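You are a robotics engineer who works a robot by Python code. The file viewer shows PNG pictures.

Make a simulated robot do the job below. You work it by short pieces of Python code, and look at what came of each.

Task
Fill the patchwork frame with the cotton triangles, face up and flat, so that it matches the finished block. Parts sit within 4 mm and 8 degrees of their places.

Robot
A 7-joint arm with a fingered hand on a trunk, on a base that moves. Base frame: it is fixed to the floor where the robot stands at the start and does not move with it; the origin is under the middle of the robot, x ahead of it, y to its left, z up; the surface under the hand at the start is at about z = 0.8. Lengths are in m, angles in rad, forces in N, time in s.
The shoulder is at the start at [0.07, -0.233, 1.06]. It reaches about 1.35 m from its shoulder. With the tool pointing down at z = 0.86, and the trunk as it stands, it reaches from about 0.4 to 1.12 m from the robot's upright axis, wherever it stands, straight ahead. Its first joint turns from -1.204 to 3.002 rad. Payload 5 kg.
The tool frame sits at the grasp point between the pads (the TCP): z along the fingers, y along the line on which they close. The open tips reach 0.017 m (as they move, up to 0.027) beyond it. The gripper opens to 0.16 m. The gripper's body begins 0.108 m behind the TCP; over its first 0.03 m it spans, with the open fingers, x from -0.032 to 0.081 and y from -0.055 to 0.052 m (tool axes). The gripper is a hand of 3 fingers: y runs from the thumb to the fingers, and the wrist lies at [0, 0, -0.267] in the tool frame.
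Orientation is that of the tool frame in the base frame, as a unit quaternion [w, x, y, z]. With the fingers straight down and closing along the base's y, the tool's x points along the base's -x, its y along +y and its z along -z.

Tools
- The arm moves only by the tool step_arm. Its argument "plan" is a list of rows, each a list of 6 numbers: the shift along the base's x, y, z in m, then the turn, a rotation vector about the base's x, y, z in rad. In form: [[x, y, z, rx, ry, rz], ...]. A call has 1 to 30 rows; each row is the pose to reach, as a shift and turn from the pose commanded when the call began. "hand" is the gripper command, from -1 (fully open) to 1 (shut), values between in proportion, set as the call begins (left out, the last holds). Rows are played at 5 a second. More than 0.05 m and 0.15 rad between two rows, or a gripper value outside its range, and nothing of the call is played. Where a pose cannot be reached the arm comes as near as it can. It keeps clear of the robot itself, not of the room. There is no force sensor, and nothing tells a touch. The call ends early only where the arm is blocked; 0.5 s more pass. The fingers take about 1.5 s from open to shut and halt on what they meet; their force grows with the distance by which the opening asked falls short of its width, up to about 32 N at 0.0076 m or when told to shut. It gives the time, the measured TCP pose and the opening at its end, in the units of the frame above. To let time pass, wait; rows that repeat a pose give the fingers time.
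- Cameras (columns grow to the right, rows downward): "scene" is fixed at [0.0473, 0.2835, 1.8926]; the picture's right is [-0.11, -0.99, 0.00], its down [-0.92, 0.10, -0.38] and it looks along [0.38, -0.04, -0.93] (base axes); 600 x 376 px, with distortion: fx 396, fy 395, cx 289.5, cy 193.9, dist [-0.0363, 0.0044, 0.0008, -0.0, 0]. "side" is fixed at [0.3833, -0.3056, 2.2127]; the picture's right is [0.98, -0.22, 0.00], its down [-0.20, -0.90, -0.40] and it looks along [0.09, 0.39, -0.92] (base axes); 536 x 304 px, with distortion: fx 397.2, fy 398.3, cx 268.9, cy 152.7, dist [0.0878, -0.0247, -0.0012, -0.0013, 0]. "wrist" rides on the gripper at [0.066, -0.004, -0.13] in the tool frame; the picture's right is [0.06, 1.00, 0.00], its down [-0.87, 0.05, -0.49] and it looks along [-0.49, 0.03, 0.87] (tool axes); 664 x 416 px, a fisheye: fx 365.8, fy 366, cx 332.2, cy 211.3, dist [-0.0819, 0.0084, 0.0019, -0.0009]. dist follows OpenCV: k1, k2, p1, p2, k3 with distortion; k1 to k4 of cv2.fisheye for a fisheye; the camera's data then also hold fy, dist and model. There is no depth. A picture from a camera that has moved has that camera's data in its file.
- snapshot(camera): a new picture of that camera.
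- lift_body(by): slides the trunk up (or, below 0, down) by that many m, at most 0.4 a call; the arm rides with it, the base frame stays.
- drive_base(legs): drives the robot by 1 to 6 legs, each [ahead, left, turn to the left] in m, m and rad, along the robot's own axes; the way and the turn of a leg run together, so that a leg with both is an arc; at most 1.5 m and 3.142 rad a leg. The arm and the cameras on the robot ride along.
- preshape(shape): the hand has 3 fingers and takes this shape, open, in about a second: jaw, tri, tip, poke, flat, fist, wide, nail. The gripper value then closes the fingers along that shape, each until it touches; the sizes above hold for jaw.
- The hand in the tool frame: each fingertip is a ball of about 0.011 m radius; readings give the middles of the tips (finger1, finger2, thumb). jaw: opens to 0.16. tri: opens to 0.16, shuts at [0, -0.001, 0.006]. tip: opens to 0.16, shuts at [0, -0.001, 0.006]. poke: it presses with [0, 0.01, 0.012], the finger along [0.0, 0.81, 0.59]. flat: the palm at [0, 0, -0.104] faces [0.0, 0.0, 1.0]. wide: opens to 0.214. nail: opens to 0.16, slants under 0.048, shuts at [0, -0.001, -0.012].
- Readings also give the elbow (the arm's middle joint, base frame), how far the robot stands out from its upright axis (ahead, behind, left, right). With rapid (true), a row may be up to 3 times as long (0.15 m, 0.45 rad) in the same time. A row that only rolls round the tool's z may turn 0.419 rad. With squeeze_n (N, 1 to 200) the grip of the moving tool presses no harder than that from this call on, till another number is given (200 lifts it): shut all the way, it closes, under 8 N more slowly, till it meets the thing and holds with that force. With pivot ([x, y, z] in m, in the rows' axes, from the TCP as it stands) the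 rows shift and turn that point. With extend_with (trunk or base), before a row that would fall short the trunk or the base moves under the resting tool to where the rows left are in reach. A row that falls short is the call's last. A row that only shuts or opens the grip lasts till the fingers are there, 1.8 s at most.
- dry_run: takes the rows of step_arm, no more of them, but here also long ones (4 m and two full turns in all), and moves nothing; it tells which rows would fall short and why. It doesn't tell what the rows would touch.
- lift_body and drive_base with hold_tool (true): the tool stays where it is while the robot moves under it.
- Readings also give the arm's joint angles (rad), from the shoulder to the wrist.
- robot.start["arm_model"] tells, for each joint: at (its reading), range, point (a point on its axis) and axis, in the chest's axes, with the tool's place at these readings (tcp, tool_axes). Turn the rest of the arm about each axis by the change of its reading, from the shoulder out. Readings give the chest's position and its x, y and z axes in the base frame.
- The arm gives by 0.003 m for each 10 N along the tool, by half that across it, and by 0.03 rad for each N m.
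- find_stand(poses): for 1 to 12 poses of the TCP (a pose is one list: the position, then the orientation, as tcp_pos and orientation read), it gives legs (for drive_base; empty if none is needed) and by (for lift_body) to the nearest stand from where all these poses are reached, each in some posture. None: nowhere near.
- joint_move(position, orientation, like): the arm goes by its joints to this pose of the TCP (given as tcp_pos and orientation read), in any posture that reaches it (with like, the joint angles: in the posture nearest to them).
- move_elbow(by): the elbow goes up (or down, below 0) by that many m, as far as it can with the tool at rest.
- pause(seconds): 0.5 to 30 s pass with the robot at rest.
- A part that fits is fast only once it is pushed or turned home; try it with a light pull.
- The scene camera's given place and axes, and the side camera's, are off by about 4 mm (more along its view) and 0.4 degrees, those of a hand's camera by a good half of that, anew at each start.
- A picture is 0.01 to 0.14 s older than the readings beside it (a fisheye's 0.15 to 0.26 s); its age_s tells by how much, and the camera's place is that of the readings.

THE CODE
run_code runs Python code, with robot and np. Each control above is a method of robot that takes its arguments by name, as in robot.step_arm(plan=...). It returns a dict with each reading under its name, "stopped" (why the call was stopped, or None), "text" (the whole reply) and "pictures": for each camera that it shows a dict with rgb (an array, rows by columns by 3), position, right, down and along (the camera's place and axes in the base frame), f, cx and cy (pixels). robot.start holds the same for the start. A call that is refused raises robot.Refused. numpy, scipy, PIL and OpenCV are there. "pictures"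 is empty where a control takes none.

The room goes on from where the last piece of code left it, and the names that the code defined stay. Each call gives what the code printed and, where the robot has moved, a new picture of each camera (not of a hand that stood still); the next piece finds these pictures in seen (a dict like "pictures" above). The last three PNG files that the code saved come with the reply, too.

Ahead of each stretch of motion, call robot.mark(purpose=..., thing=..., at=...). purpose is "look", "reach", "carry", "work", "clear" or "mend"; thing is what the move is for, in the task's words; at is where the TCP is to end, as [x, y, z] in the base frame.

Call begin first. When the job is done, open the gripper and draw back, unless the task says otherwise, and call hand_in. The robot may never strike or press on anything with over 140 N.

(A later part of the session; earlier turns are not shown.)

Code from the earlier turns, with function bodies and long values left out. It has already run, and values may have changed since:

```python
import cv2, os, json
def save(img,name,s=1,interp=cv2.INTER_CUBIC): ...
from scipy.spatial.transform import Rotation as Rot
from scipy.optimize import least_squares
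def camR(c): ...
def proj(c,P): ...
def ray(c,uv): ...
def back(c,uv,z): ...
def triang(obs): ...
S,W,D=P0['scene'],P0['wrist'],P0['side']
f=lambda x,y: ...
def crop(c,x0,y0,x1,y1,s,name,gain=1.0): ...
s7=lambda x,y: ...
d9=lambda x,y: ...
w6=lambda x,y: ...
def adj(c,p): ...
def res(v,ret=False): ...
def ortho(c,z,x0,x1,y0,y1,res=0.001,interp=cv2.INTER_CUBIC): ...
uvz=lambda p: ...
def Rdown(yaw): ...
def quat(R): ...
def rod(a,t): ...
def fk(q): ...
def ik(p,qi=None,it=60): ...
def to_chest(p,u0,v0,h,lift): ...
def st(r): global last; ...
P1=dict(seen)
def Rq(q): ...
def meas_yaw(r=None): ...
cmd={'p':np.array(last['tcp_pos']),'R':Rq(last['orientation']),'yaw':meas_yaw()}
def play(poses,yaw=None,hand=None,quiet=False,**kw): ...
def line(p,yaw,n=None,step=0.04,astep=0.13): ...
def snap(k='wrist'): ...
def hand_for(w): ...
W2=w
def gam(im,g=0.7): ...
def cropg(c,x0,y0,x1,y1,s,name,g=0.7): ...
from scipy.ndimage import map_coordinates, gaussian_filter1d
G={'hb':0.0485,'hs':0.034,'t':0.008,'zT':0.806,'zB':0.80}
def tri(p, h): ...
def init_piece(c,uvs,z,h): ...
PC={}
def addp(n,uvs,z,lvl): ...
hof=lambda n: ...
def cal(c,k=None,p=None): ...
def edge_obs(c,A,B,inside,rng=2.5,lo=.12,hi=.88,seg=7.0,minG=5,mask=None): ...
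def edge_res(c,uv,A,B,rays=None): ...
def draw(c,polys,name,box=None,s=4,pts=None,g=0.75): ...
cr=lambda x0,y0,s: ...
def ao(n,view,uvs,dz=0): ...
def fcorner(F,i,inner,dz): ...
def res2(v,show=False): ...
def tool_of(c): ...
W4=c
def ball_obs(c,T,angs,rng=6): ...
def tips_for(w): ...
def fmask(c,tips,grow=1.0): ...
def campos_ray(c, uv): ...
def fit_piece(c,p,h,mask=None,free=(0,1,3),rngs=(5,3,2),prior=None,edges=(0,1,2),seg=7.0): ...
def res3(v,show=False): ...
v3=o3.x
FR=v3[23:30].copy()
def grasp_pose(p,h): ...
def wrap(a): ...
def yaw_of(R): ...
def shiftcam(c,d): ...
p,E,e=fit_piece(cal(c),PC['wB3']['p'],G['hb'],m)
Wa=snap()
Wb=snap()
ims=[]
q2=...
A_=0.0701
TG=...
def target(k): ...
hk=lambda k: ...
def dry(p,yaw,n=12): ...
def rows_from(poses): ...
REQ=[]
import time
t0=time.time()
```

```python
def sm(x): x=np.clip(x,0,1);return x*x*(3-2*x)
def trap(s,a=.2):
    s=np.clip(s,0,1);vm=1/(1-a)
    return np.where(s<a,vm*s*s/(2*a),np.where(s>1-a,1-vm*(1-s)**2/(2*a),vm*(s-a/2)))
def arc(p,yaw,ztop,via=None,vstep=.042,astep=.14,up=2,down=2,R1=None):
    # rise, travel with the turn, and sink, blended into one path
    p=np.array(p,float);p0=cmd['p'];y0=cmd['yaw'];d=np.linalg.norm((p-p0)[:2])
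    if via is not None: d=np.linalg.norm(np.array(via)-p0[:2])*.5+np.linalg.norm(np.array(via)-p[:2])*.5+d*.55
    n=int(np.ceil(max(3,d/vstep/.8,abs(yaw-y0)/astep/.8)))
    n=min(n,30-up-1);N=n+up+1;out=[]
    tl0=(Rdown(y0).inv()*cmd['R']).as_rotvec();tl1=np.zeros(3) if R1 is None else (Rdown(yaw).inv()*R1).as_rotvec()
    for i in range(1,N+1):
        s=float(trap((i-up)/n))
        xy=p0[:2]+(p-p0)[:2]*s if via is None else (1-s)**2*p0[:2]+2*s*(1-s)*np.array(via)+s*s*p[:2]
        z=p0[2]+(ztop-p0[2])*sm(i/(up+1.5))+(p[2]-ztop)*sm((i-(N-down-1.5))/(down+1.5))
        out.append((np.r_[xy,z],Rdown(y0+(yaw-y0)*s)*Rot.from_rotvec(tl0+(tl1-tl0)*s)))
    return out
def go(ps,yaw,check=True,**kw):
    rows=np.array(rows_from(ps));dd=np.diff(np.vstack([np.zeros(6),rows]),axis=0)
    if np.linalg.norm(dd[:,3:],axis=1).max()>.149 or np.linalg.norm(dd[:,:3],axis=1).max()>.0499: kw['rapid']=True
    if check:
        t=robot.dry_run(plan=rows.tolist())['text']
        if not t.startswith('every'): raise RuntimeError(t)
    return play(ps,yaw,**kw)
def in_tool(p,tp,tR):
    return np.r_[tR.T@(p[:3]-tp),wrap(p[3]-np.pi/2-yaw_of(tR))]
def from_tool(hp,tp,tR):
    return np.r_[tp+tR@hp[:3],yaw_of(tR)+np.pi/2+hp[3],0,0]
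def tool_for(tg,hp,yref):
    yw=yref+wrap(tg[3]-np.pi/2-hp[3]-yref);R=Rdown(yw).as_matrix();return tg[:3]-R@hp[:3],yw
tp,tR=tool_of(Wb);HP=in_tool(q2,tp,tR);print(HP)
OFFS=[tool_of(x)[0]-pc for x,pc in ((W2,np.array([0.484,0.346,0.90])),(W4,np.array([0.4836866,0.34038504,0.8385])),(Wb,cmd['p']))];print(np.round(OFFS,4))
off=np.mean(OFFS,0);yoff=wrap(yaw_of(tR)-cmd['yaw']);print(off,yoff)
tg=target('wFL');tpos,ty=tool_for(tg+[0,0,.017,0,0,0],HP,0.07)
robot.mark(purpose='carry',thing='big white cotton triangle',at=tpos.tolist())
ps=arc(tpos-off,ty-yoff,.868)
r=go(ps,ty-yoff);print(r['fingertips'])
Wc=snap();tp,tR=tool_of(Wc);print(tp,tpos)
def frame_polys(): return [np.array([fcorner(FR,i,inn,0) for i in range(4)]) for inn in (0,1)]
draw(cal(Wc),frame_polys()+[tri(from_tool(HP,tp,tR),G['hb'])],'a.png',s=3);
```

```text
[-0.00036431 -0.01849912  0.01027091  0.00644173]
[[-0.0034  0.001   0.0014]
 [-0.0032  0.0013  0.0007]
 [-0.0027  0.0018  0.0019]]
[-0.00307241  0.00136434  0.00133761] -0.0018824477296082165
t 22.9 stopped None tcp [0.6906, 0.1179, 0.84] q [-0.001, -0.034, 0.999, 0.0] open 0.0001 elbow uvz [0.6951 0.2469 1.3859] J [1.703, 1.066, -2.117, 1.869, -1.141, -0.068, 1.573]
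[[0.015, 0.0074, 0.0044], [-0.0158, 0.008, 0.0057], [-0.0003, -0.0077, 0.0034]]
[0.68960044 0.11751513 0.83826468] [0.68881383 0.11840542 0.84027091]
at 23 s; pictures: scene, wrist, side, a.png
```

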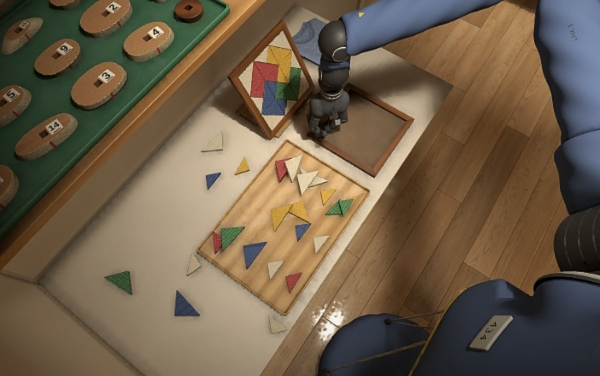

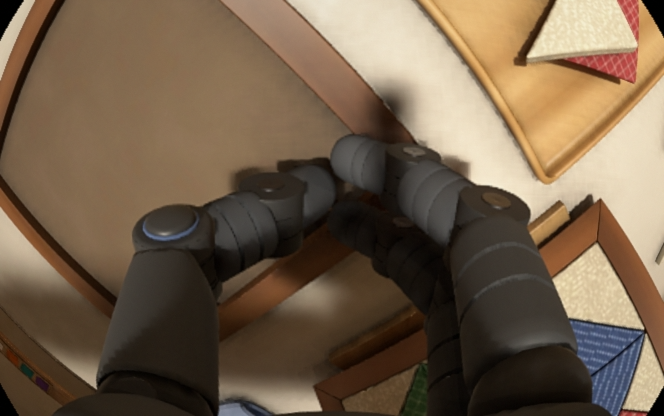

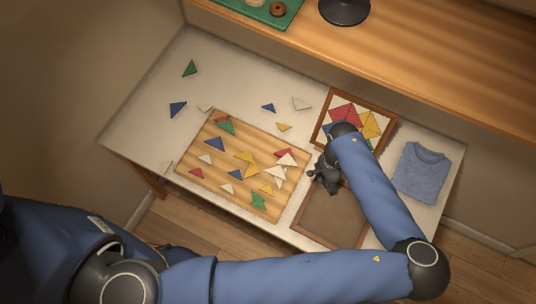

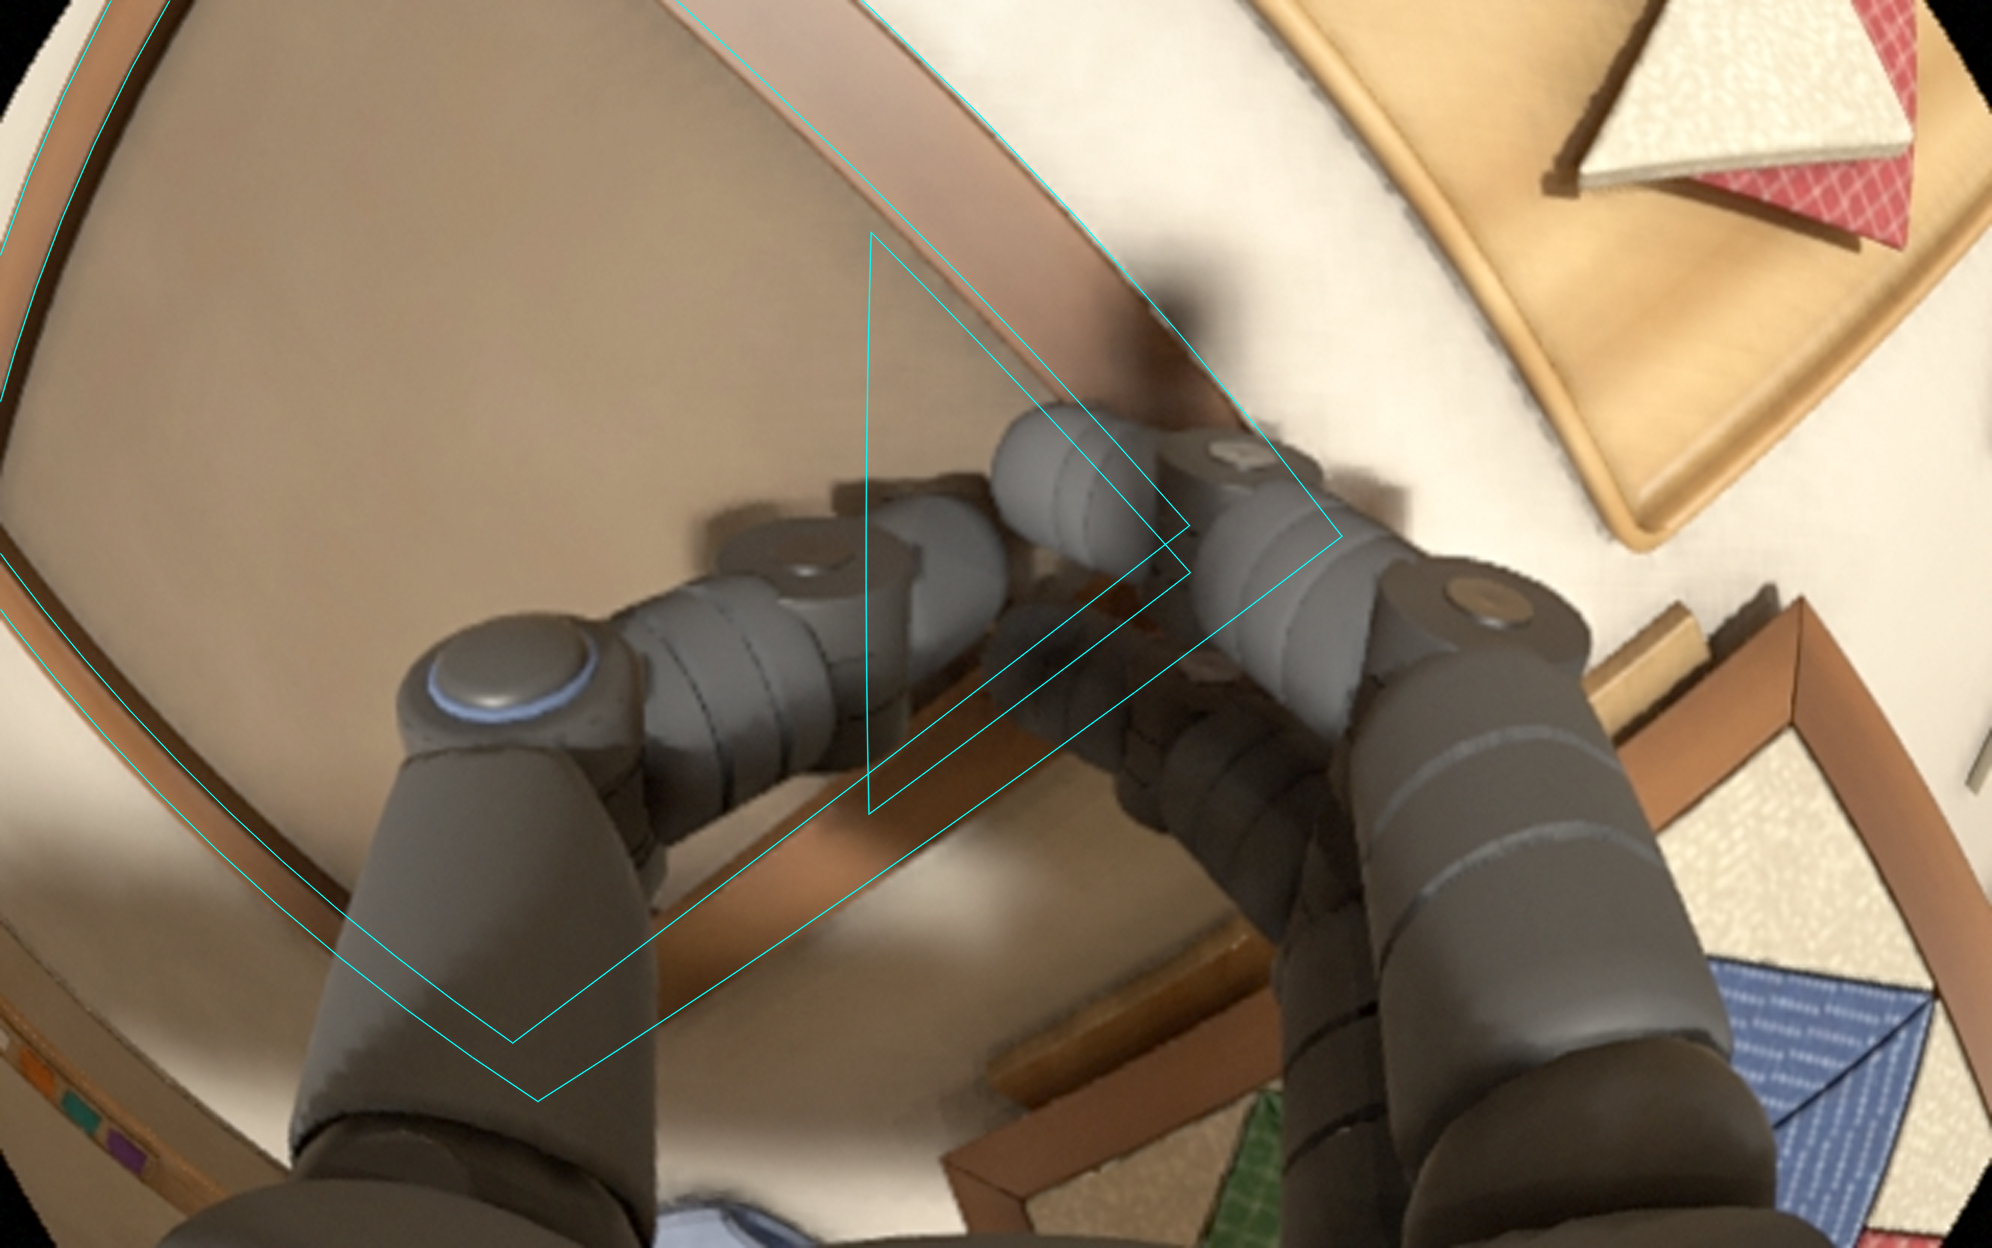

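```python
P2=dict(seen)
a=draw(cal(P2['scene']),[tri(PC[n]['p'],hof(n)) for n in ('rB1','wB1','wB2')],None,(260,135,350,215),10)
b=draw(cal(P2['side']),[tri(PC[n]['p'],hof(n)) for n in ('rB1','wB1','wB2')],None,(245,125,335,205),10)
save(np.hstack([a,b]),'a.png')
cropg(Wc,500,0,664,110,10,'b.png',.9)
```

```text
at 23 s; pictures: a.png, b.png
```

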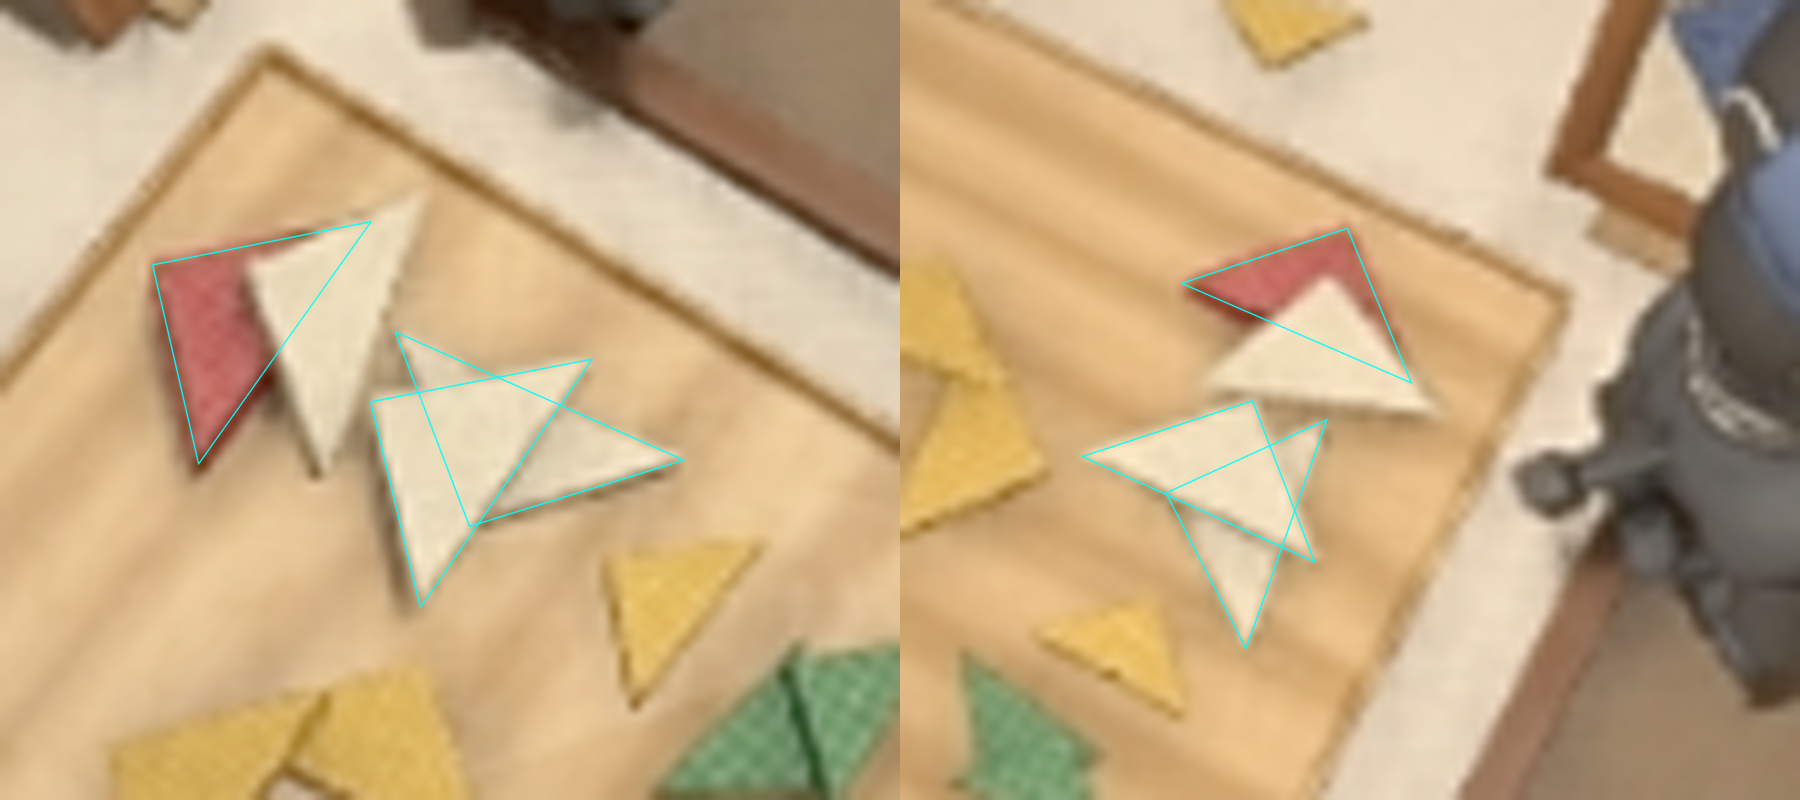

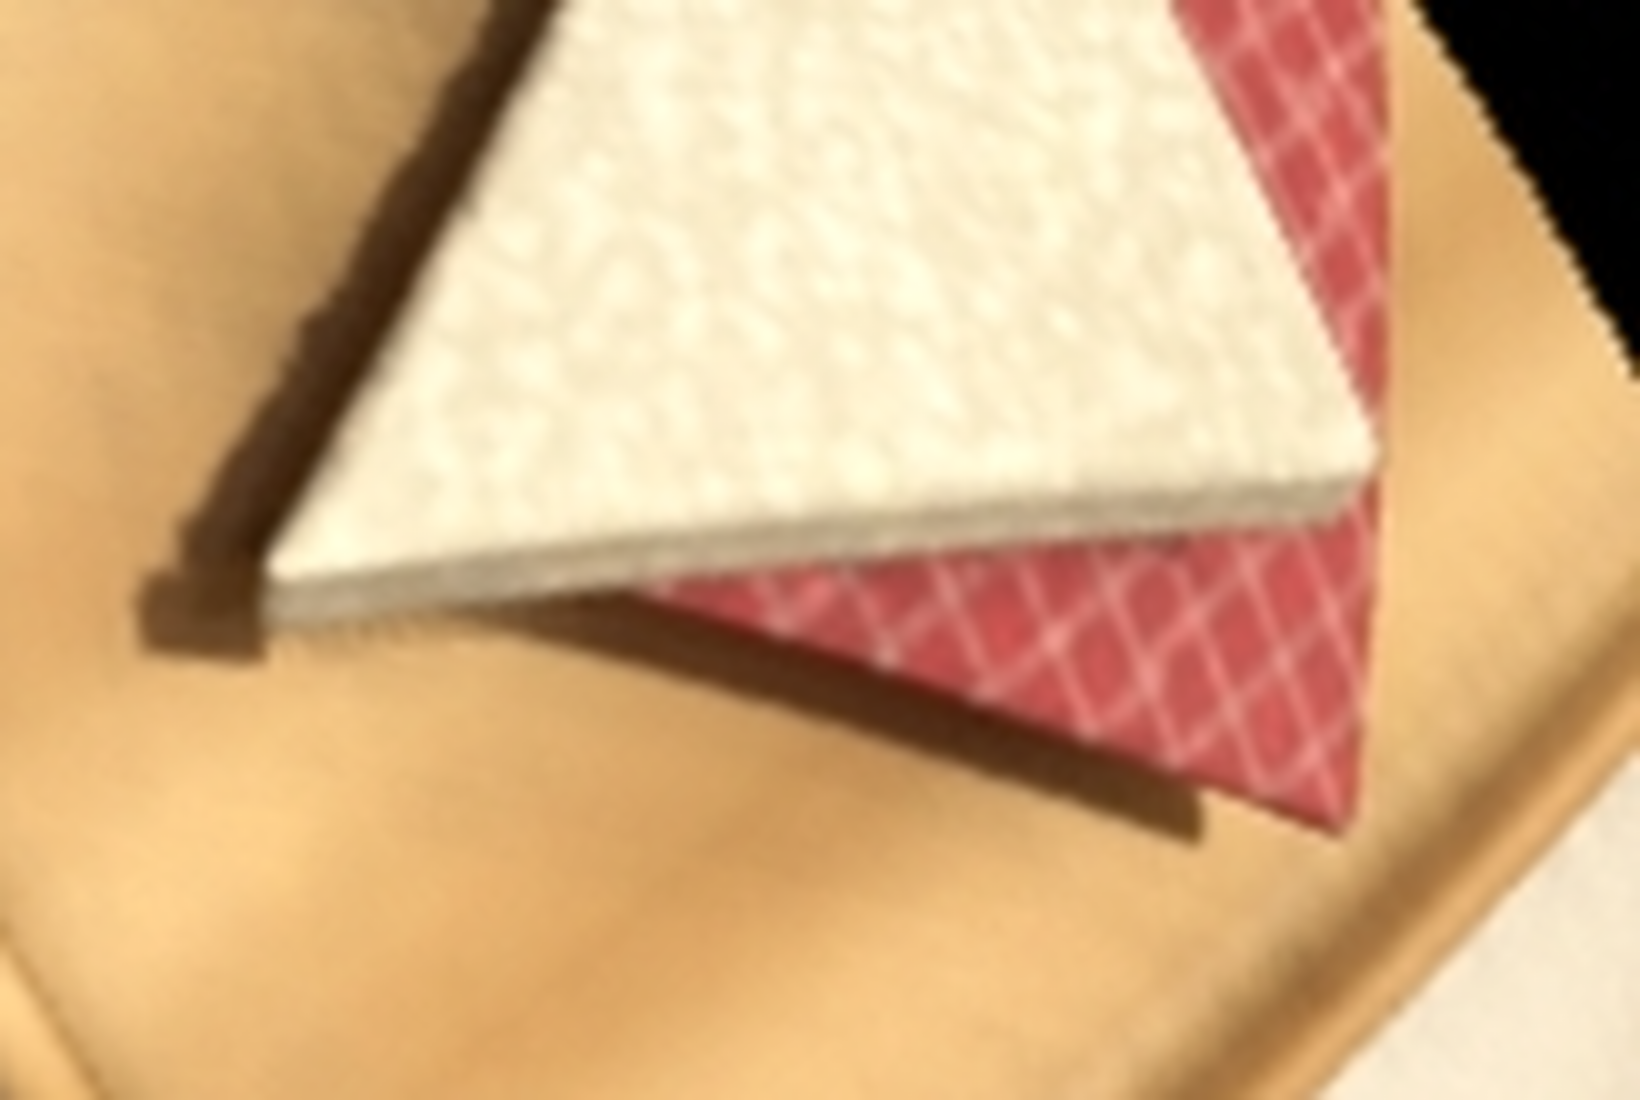

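```python
s10,d10,w10=cr(260,135,10),cr(245,125,10),cr(500,0,10)
obs=[(cal(P2['scene']),0,0,s10(246,260)),(cal(P2['scene']),1,0,s10(325,478)),(cal(P2['scene']),2,0,s10(424,190)),
(cal(P2['side']),0,0,d10(1333-900,271)),(cal(P2['side']),1,0,d10(1197-900,388)),(cal(P2['side']),2,0,d10(1443-900,412)),
(cal(Wc),0,0,w10(1383,463)),(cal(Wc),2,0,w10(260,585)),(cal(Wc),0,1,w10(1333,520)),(cal(Wc),2,1,w10(265,632))]
def prism(p,h):
    X=tri(p,h);n=np.cross(X[1]-X[0],X[2]-X[0]);n/=np.linalg.norm(n);return X,X-n*G['t']
def r_(p):
    X=prism(p,G['hb']);return np.concatenate([proj(c,X[d][i])-uv for c,i,d,uv in obs])
oo=least_squares(r_,[.58,.22,.812,1.2,0,-.5]);print(np.round(oo.x,4),np.round(oo.fun,1));print(np.round(prism(oo.x,G['hb']),4))
PC['wB3']['p']=oo.x;PC['wB3']['lvl']=None
cropg(Wc,200,0,460,160,7,'a.png',.9);cropg(Wc,0,0,130,330,5,'b.png',.7);cropg(Wc,200,200,400,360,7,'c.png',.6)
```

```text
[ 0.5699  0.2166  0.8174  1.2043 -0.0847 -0.6218] [ 0.2  0.4  0.4 -0.2 -0.4  0.3 -0.3  0.7 -0.4 -0.3  0.1  0.5 -0.2  0.2
  0.4 -0.4  0.3 -0.1 -0.5  0.5]
[[[0.5828 0.2534 0.8453]
  [0.5258 0.2349 0.8136]
  [0.6141 0.1984 0.8212]]

 [[0.5853 0.2581 0.838 ]
  [0.5284 0.2395 0.8063]
  [0.6166 0.203  0.8139]]]
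at 23 s; pictures: a.png, b.png, c.png
```

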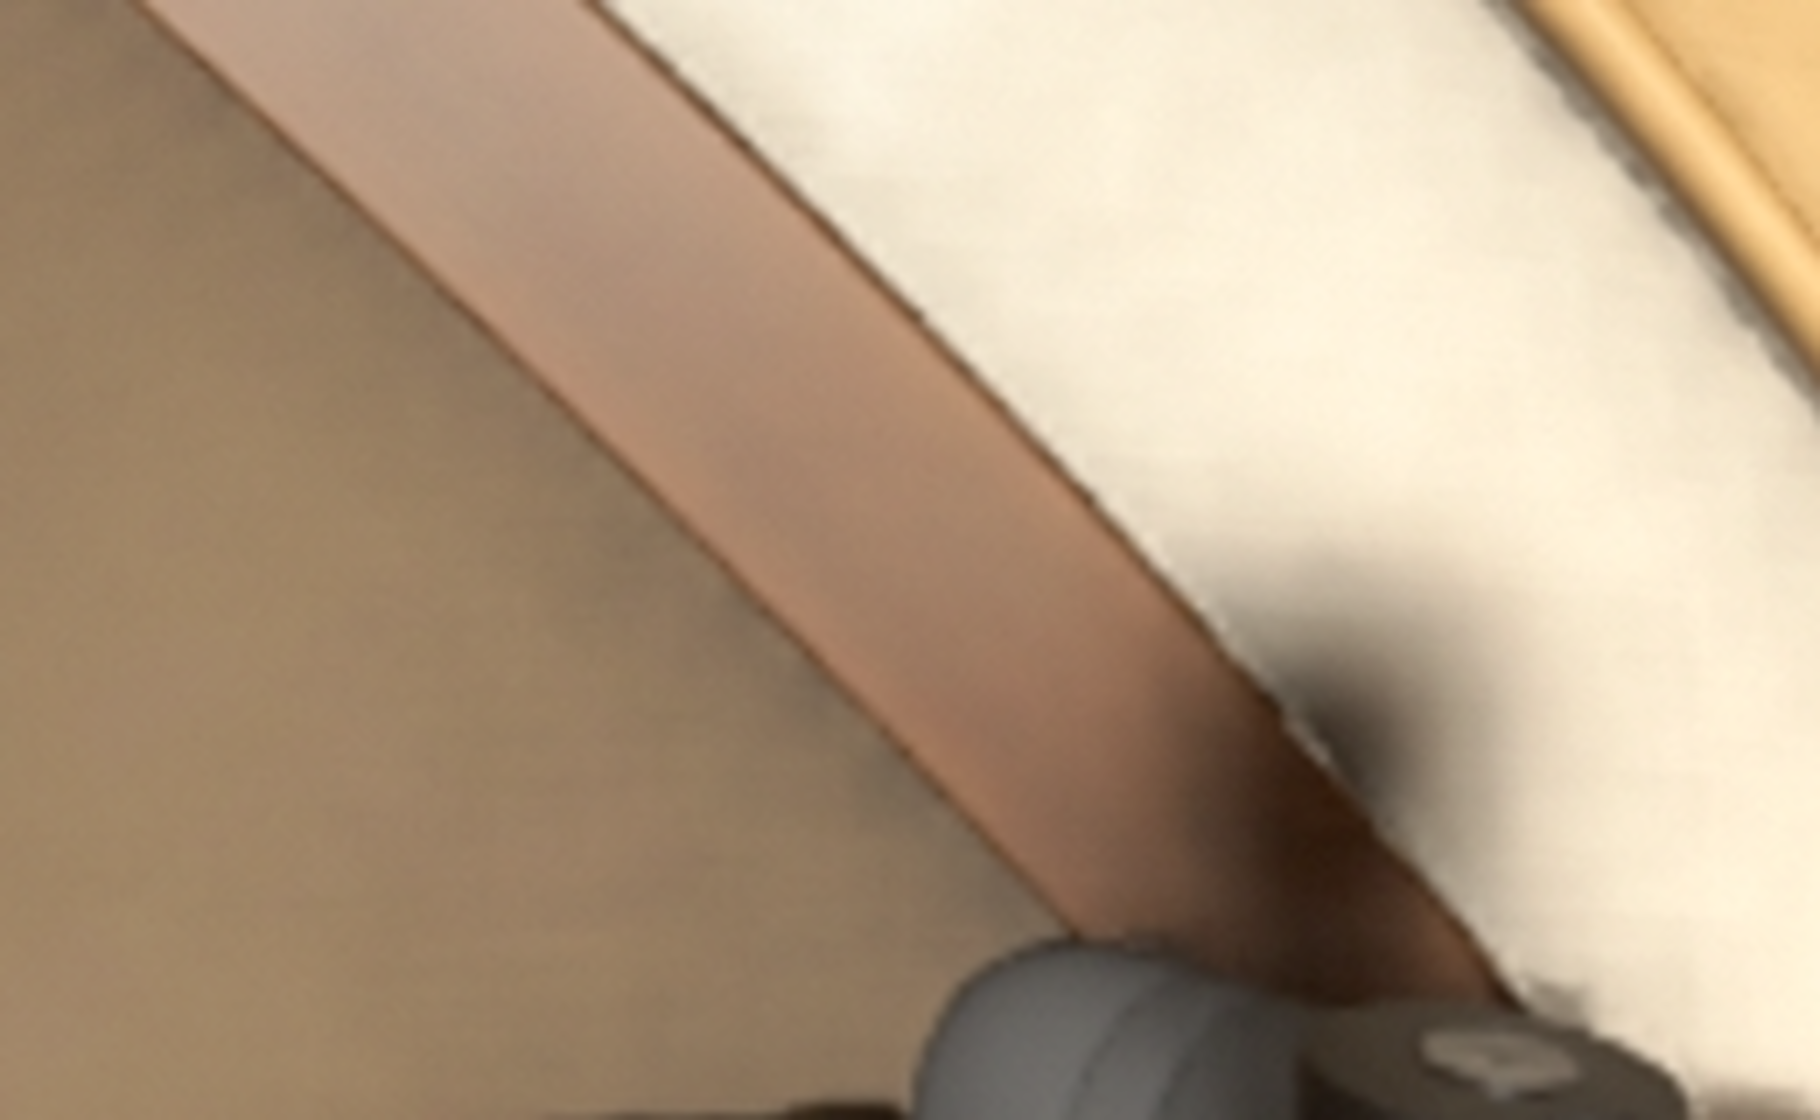

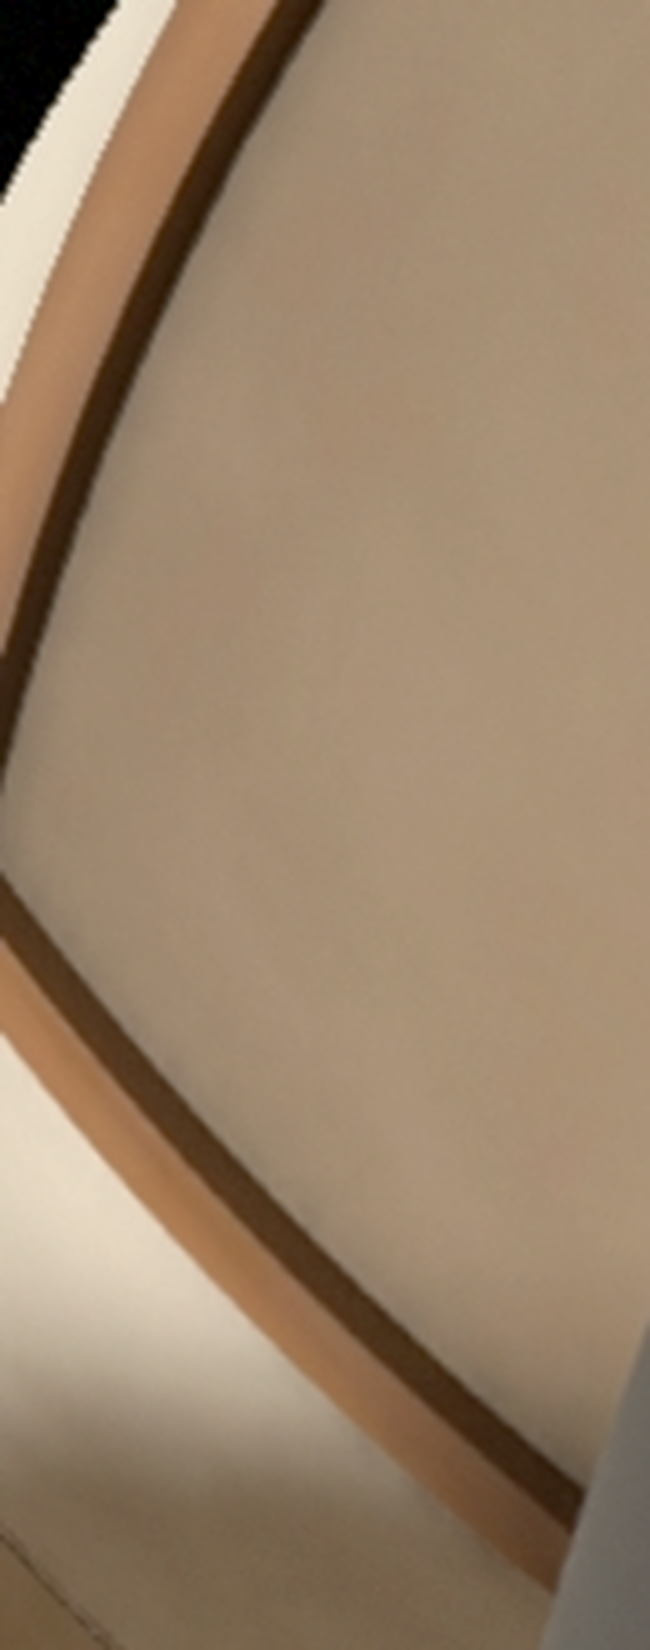

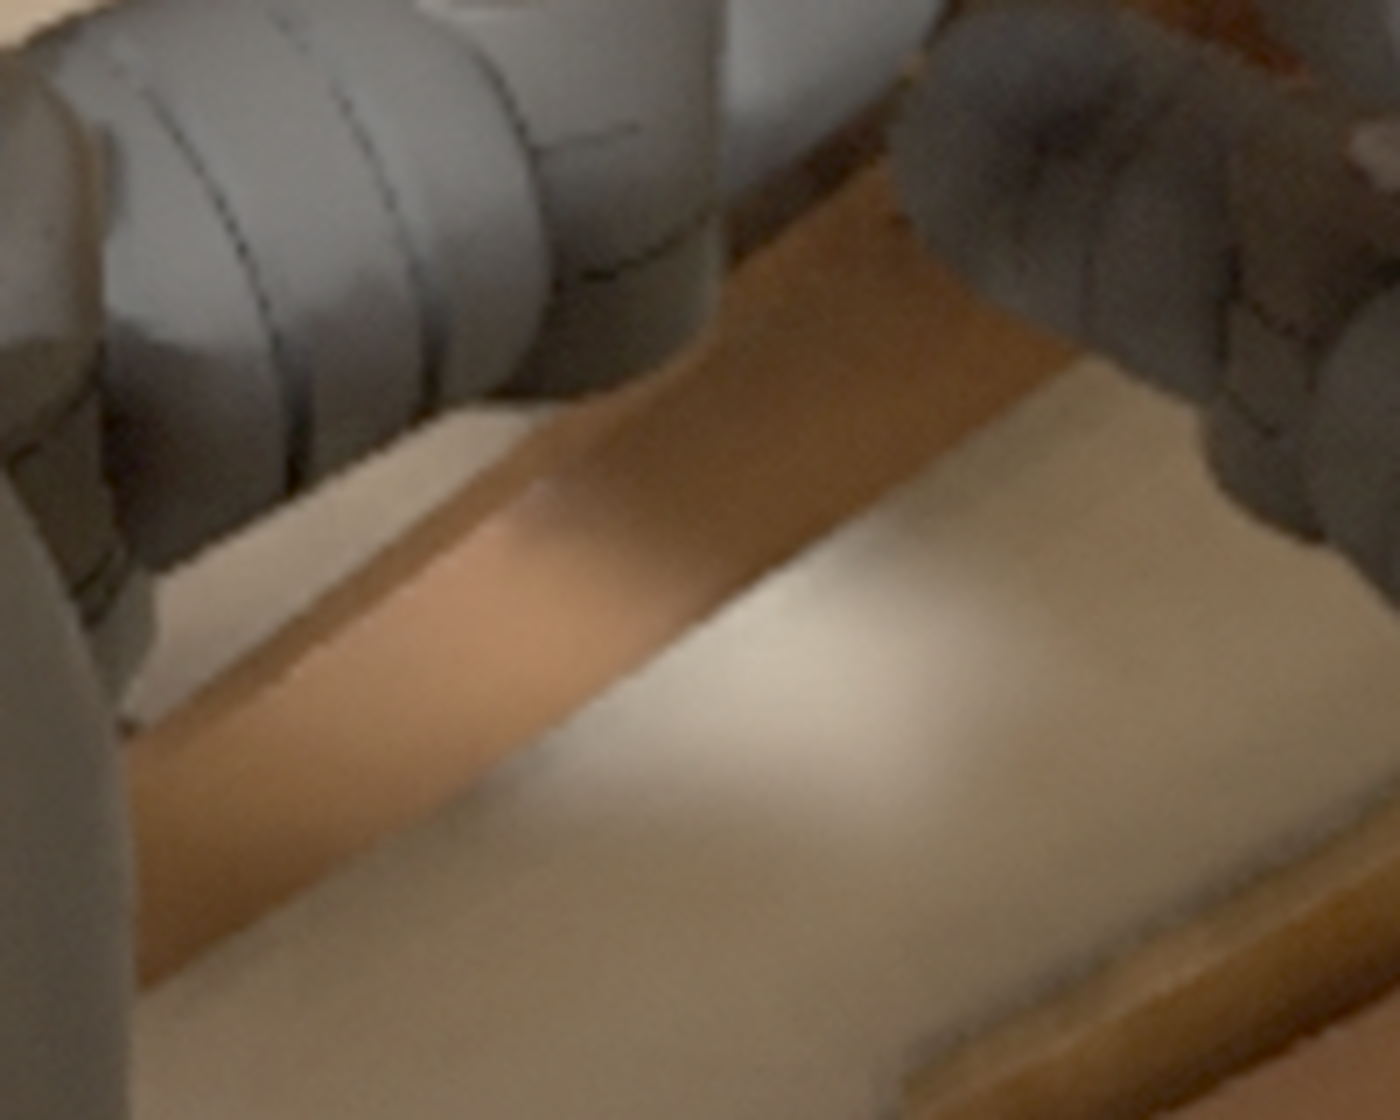

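```python
def edge_obs2(c,A,B,inside,rng=2.5,lo=.04,hi=.96,seg=10.0,minG=6,mask=None,pick='near'):
    a,b=proj(c,A),proj(c,B); L=np.linalg.norm(np.diff(proj(c,np.linspace(A,B,9)),axis=0),axis=1).sum(); n=int(max(2,L*(hi-lo)/seg)); im=c['rgb'].astype(np.float32); H,Wd=im.shape[:2]
    out=[]; ds=np.arange(-rng-1.5,rng+1.51,.25);qi=proj(c,inside)
    for i in range(n):
        ss=lo+(hi-lo)*(i+np.linspace(0,1,9))/n
        q=proj(c,A+ss[:,None]*(B-A)); t=q[-1]-q[0]; t/=np.linalg.norm(t); nn=np.array([t[1],-t[0]])
        Pm=A+ss[4]*(B-A)
        if nn@(proj(c,Pm+(inside-Pm)*.02)-q[4])>0: nn=-nn
        g=(q[:,None,:]+ds[None,:,None]*nn).astype(np.float32)
        if g.min()<1 or g[...,0].max()>Wd-2 or g[...,1].max()>H-2 or np.hypot(q[4,0]-332,q[4,1]-211)>350: continue
        if mask is not None and cv2.remap(mask,g[...,0],g[...,1],cv2.INTER_NEAREST).any(): continue
        pr=cv2.remap(im,g[...,0],g[...,1],cv2.INTER_CUBIC).mean(0)
        m=np.linalg.norm(gaussian_filter1d(pr,2,axis=0,order=1,mode='nearest')*4,axis=1)
        pk=[j for j in range(5,len(ds)-5) if m[j]>=m[j-1] and m[j]>m[j+1] and m[j]>minG]
        if not pk: continue
        mx=max(m[j] for j in pk); pk=[j for j in pk if m[j]>0.4*mx]
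        j=min(pk,key=lambda j:abs(ds[j])) if pick=='near' else pk[0]
        out.append(q.mean(0)+(ds[j]+.25*.5*(m[j-1]-m[j+1])/(m[j-1]-2*m[j]+m[j+1]))*nn)
    return np.array(out).reshape(-1,2)
def frame_edges(F,c):
    E=[];ctr=np.array([F[0],F[1],F[5]])
    for i in range(4):
        j=(i+1)%4;A,B=fcorner(F,i,1,0),fcorner(F,j,1,0);nin=ctr-(A+B)/2;nin/=np.linalg.norm(nin);dv=(c['position']-A);s=dv@nin/dv[2]
        if s>.3 or s<.03: E.append((i,1,0))
        if s>.3: E.append((i,1,1))
        A=fcorner(F,i,0,0);s=(c['position']-A)@nin/dv[2]
        if s>-.03: E.append((i,0,0))
    return E
FV=[(adj(cal(W),v3[30:36]),fmask(W,tips_for(.16),1.25),.0004),(adj(cal(P1['wrist']),v3[36:42]),fmask(P1['wrist'],tips_for(.16),1.25),.0004),(cal(Wc),fmask(Wc,tips_for(-.006),1.15),.001)]
x=np.r_[FR,np.zeros(18)];x[4]=.209;x[6]=.006
for rng in (6,3,2,1.5):
    EE=[]
    for vi,(c,m,_) in enumerate(FV):
        cc=adj(c,x[7+6*vi:13+6*vi])
        for i,inn,dz in frame_edges(x,cc):
            uv=edge_obs2(cc,fcorner(x,i,inn,dz),fcorner(x,(i+1)%4,inn,dz),np.array([x[0],x[1],x[5]]),rng=rng if vi==2 else min(rng,2.5),mask=m)
            if len(uv): EE.append((vi,i,inn,dz,uv,campos_ray(cc,uv)))
    def rf(x,show=False):
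        cs_=[adj(c,x[7+6*vi:13+6*vi]) for vi,(c,_,_) in enumerate(FV)];r=[]
        for vi,i,inn,dz,uv,rc in EE:
            e=edge_res(cs_[vi],uv,fcorner(x,i,inn,dz),fcorner(x,(i+1)%4,inn,dz),rc@camR(cs_[vi]));r.append(e/.3/np.sqrt(max(1,len(e)/4)))
            if show: print((vi,i,inn,dz),len(e),round(float(np.median(e)),2),round(float(e.std()),2),end='; ')
        for vi in range(3): r+=[x[7+6*vi:10+6*vi]/FV[vi][2],x[10+6*vi:13+6*vi]/.0012]
        return np.concatenate(r)
    oo=least_squares(rf,x,loss='soft_l1',f_scale=.5,x_scale=1e-3);x=oo.x
rf(x,True);print();print(np.round(x[:7],4),np.round(np.sqrt(np.diag(np.linalg.inv(oo.jac.T@oo.jac)))[:7],4));print(np.round(x[7:].reshape(3,6),4))
FRn=x[:7].copy();fp=[np.array([fcorner(FRn,i,inn,0) for i in range(4)]) for inn in (0,1)]
draw(adj(FV[2][0],x[19:25]),fp,'a.png',s=3,pts=np.vstack([e[4] for e in EE if e[0]==2]));
draw(adj(FV[1][0],x[13:19]),fp,'b.png',(90,25,340,280),s=5,pts=np.vstack([e[4] for e in EE if e[0]==1]));
```

```text
(0, 0, 0, 0) 13 0.04 0.06; (0, 1, 1, 0) 6 -0.2 0.08; (0, 1, 1, 1) 6 0.17 0.05; (0, 1, 0, 0) 5 -0.2 0.02; (0, 2, 0, 0) 14 -0.0 0.15; (0, 3, 1, 0) 10 -0.1 0.14; (1, 0, 0, 0) 13 0.07 0.03; (1, 1, 1, 0) 5 -0.1 0.05; (1, 1, 1, 1) 6 0.24 0.08; (1, 1, 0, 0) 4 -0.12 0.13; (1, 2, 0, 0) 13 0.1 0.12; (1, 3, 1, 0) 15 0.13 0.52; (2, 0, 1, 0) 11 0.7 0.1; (2, 0, 1, 1) 14 -0.96 0.08; (2, 1, 1, 0) 12 -0.1 0.06; (2, 1, 1, 1) 12 0.17 0.04; (2, 1, 0, 0) 10 -0.02 0.03; (2, 2, 0, 0) 7 0.01 0.18; (2, 3, 1, 0) 14 0.01 0.03; 
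[ 6.986e-01 -5.000e-04 -7.091e-01  2.506e-01  2.116e-01  8.119e-01
  8.800e-03] [0.0014 0.0009 0.0017 0.0012 0.0011 0.0018 0.0002]
[[-0.0001  0.0001  0.0001  0.0001 -0.0012  0.0001]
 [ 0.0002 -0.0001 -0.0001 -0.0005 -0.0008  0.0005]
 [-0.001  -0.     -0.0002  0.0002  0.0001 -0.0008]]
at 23 s; pictures: a.png, b.png
```

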